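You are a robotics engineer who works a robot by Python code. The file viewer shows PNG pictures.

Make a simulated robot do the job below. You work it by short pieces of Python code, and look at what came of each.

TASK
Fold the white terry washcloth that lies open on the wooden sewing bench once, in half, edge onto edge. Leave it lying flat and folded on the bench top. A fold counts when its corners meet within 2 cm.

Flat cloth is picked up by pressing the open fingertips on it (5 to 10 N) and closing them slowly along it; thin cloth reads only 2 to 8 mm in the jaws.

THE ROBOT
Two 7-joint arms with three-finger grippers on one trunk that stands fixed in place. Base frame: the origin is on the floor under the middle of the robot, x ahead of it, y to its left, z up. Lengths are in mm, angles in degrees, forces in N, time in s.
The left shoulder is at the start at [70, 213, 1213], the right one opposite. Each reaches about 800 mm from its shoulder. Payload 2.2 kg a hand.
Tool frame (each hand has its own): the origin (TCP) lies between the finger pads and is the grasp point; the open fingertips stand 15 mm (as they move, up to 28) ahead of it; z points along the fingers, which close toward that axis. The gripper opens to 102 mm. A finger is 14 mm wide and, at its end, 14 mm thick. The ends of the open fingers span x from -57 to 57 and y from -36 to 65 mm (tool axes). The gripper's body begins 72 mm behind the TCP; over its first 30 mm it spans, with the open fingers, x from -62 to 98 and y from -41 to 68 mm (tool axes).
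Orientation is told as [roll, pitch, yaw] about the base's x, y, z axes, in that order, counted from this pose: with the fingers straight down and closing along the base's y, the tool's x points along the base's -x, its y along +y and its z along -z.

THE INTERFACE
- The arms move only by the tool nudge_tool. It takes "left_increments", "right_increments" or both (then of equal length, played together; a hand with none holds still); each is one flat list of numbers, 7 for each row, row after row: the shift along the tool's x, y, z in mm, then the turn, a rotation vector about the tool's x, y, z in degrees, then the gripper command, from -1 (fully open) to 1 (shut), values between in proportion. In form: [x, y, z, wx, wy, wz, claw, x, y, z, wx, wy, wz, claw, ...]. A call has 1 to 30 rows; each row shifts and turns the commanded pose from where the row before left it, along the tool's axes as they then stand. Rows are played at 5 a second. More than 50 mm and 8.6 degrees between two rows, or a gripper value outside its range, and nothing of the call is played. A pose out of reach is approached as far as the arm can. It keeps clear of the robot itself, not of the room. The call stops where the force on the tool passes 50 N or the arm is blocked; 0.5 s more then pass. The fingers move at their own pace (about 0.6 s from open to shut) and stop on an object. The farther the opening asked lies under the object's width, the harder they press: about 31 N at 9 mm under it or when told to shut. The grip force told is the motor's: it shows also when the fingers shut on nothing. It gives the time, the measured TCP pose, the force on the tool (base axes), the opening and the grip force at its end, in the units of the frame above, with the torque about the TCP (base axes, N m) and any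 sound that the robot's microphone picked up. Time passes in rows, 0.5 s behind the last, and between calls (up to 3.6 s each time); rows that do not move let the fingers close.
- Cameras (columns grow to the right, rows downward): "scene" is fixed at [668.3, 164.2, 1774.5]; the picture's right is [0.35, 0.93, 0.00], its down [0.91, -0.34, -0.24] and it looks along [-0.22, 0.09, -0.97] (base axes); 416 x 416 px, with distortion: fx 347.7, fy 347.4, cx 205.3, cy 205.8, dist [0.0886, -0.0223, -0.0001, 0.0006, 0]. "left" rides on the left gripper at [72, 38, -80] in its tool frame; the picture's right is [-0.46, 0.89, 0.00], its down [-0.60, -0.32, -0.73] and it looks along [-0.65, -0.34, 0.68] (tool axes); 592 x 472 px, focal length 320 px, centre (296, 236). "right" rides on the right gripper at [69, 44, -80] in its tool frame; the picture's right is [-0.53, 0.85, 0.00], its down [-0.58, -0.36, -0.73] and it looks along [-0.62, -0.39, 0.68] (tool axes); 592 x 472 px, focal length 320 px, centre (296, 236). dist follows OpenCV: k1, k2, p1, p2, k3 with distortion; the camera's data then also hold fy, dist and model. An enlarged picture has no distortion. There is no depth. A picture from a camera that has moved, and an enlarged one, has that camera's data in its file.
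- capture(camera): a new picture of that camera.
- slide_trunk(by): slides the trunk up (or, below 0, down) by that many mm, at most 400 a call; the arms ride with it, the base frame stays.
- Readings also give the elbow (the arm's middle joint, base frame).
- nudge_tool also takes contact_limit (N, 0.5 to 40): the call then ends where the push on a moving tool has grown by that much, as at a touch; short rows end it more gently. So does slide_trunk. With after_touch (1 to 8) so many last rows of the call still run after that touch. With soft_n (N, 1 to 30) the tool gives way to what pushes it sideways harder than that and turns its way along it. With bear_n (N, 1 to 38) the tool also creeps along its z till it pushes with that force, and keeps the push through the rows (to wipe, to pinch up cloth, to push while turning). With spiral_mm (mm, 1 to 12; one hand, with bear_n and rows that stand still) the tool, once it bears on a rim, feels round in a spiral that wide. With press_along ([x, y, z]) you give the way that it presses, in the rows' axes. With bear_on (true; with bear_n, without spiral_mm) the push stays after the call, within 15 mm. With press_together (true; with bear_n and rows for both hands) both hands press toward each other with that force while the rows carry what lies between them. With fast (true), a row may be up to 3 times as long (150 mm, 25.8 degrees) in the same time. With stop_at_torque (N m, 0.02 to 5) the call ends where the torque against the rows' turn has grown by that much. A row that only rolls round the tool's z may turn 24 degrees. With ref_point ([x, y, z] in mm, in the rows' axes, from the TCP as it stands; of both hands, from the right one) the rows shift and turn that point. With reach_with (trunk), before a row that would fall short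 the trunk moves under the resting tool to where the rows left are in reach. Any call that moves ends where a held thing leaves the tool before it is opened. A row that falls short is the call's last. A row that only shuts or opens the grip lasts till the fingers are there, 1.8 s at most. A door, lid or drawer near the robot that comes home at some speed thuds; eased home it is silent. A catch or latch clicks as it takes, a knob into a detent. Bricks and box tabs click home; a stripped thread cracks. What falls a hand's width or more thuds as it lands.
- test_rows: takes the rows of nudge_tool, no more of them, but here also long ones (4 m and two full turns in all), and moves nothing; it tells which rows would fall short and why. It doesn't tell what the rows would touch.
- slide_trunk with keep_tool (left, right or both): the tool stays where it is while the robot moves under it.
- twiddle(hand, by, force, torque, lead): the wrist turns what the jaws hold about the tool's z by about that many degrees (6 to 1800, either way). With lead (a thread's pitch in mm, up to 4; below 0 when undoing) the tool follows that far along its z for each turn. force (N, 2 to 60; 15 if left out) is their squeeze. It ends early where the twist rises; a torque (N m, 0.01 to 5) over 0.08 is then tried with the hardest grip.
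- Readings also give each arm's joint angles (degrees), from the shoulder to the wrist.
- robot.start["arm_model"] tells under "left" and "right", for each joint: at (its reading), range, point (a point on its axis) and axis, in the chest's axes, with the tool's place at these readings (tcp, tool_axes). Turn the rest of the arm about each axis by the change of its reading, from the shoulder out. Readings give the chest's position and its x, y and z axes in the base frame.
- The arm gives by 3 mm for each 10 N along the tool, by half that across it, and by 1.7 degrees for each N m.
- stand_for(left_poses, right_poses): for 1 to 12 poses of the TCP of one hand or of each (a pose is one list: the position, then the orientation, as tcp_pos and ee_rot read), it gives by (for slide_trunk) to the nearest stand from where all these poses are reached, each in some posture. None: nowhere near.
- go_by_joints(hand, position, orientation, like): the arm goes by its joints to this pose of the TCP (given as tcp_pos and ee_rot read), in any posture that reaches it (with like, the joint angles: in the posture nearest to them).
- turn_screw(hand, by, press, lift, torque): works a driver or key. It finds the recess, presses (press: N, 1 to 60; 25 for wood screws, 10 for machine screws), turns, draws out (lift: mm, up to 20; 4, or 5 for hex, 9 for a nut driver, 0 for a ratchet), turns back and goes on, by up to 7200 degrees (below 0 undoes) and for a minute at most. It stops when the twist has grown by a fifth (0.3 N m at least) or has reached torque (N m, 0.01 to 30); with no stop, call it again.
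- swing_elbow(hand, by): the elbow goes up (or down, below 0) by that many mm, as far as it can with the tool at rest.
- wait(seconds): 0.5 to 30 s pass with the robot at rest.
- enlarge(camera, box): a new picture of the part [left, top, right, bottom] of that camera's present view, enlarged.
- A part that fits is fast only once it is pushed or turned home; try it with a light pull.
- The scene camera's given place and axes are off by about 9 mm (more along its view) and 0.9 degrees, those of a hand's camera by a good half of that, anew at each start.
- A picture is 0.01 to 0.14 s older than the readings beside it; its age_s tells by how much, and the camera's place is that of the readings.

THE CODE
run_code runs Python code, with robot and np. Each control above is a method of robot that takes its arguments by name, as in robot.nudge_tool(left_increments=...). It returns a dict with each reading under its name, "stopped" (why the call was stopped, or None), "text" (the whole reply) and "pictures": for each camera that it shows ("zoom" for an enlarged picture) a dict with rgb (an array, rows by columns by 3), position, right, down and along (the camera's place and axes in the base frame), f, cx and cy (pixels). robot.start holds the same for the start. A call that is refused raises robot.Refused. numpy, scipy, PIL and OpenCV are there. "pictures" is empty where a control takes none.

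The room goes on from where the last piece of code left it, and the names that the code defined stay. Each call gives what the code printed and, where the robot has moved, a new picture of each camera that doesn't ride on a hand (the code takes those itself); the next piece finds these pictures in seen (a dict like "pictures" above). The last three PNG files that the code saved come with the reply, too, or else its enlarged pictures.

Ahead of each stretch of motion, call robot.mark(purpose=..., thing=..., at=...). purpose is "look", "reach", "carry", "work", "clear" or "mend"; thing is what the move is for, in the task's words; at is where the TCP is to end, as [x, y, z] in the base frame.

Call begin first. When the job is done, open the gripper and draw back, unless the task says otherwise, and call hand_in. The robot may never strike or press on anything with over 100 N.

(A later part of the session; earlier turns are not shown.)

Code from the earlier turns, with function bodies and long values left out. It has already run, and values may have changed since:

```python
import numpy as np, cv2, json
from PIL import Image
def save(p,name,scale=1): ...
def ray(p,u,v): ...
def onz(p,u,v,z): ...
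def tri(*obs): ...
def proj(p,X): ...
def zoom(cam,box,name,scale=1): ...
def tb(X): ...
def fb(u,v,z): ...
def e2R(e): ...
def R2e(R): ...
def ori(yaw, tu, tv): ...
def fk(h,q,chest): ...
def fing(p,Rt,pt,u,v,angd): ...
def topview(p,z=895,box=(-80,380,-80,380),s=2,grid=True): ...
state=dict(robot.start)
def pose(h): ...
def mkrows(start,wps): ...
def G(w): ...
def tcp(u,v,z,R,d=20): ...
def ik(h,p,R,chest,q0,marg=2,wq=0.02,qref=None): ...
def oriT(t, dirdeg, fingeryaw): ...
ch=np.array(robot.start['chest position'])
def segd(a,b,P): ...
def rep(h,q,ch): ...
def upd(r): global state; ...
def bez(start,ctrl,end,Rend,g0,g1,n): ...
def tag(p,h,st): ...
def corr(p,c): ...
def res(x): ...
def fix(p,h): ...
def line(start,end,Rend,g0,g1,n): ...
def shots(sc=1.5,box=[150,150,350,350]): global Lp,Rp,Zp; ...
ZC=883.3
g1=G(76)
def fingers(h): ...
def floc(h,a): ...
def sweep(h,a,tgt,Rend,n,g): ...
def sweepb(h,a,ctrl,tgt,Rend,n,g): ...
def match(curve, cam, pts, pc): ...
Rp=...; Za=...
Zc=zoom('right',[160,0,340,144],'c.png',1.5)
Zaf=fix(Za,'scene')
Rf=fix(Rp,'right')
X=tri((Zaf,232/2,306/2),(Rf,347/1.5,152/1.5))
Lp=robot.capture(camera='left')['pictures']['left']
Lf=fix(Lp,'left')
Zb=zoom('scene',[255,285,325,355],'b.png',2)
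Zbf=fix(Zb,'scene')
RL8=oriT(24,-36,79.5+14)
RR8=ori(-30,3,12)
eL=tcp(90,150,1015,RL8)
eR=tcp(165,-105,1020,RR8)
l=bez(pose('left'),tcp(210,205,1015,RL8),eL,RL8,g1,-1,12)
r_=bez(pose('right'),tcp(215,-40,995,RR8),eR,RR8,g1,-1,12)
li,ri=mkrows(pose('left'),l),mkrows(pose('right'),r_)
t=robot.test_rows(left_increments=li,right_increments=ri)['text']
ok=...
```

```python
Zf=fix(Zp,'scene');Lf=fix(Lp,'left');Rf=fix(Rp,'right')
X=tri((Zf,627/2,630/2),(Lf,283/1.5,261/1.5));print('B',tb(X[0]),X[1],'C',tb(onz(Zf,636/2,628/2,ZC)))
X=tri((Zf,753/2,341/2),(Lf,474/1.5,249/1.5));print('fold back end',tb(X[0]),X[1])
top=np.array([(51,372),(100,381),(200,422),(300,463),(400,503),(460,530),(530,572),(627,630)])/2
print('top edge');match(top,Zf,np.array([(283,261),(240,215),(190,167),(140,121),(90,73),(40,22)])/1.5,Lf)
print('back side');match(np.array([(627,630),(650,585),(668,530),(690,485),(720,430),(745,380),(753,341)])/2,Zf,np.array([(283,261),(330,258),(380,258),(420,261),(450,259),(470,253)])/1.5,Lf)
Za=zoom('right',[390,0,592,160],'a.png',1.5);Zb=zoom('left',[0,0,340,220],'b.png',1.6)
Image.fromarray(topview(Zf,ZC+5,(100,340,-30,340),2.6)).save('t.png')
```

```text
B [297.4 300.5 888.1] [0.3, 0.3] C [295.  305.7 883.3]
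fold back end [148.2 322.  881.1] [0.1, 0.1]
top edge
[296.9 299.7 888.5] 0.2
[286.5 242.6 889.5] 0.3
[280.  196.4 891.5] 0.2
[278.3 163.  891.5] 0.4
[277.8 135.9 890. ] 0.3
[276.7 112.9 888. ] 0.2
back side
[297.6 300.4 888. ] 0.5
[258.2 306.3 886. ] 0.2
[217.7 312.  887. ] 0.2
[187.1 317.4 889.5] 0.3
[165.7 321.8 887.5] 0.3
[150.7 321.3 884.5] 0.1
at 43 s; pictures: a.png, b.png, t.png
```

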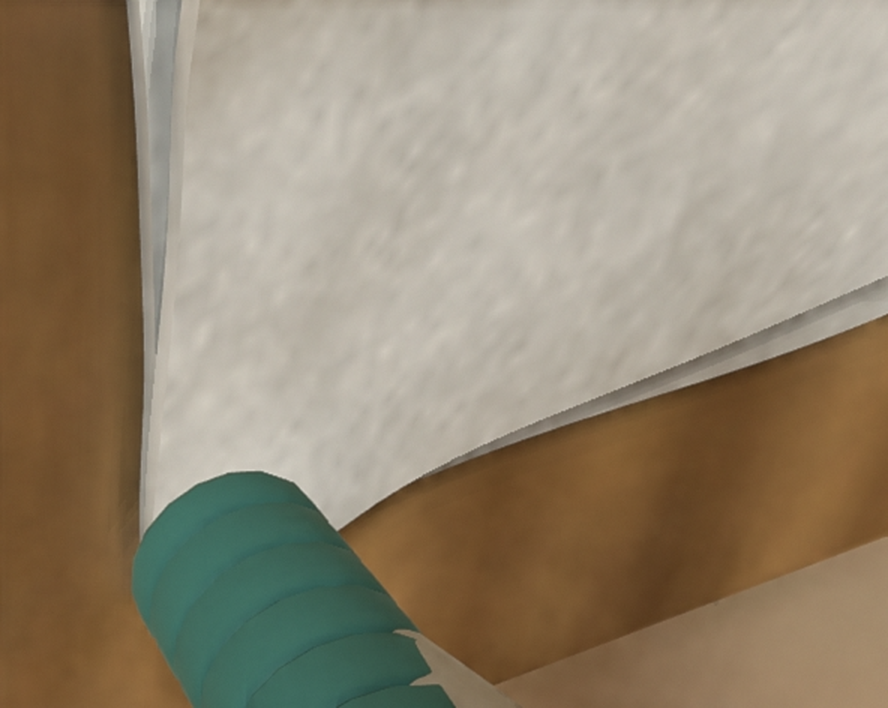

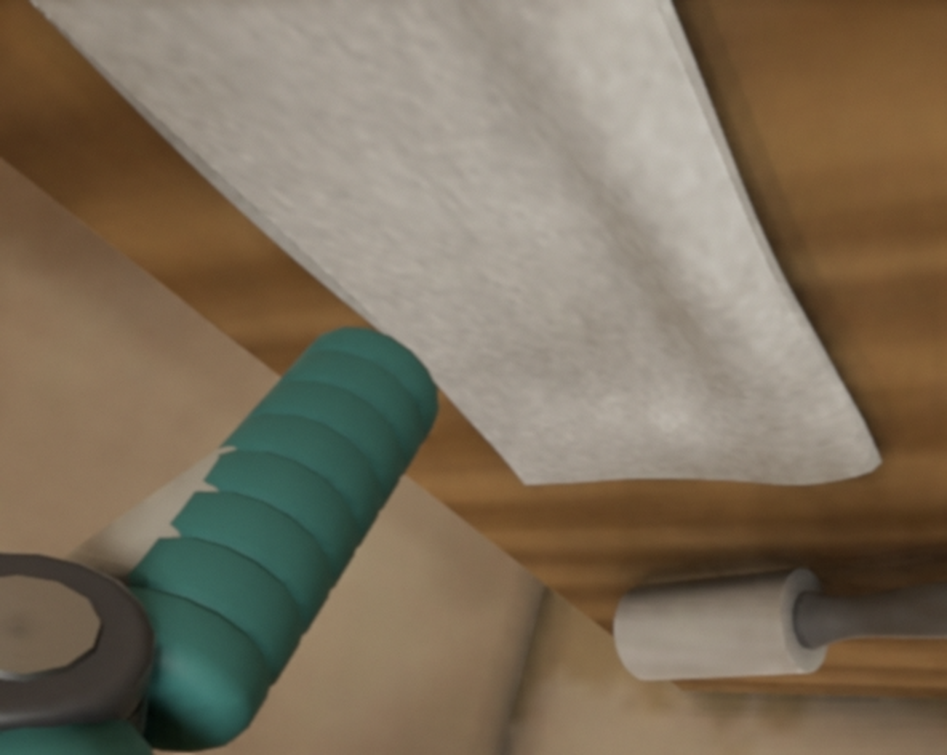

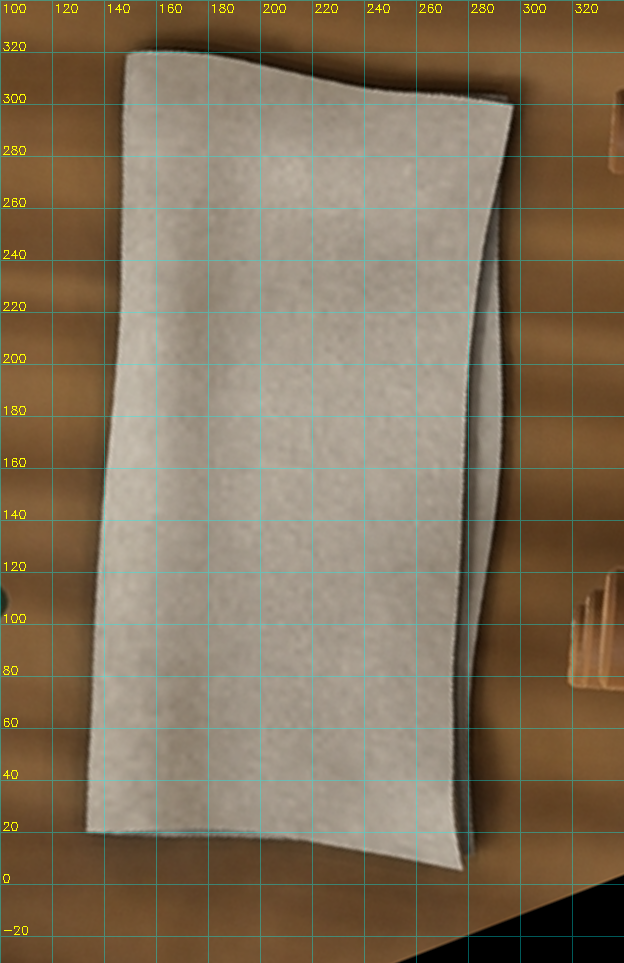

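Request:
hand_in()

```text
Handed in.
```

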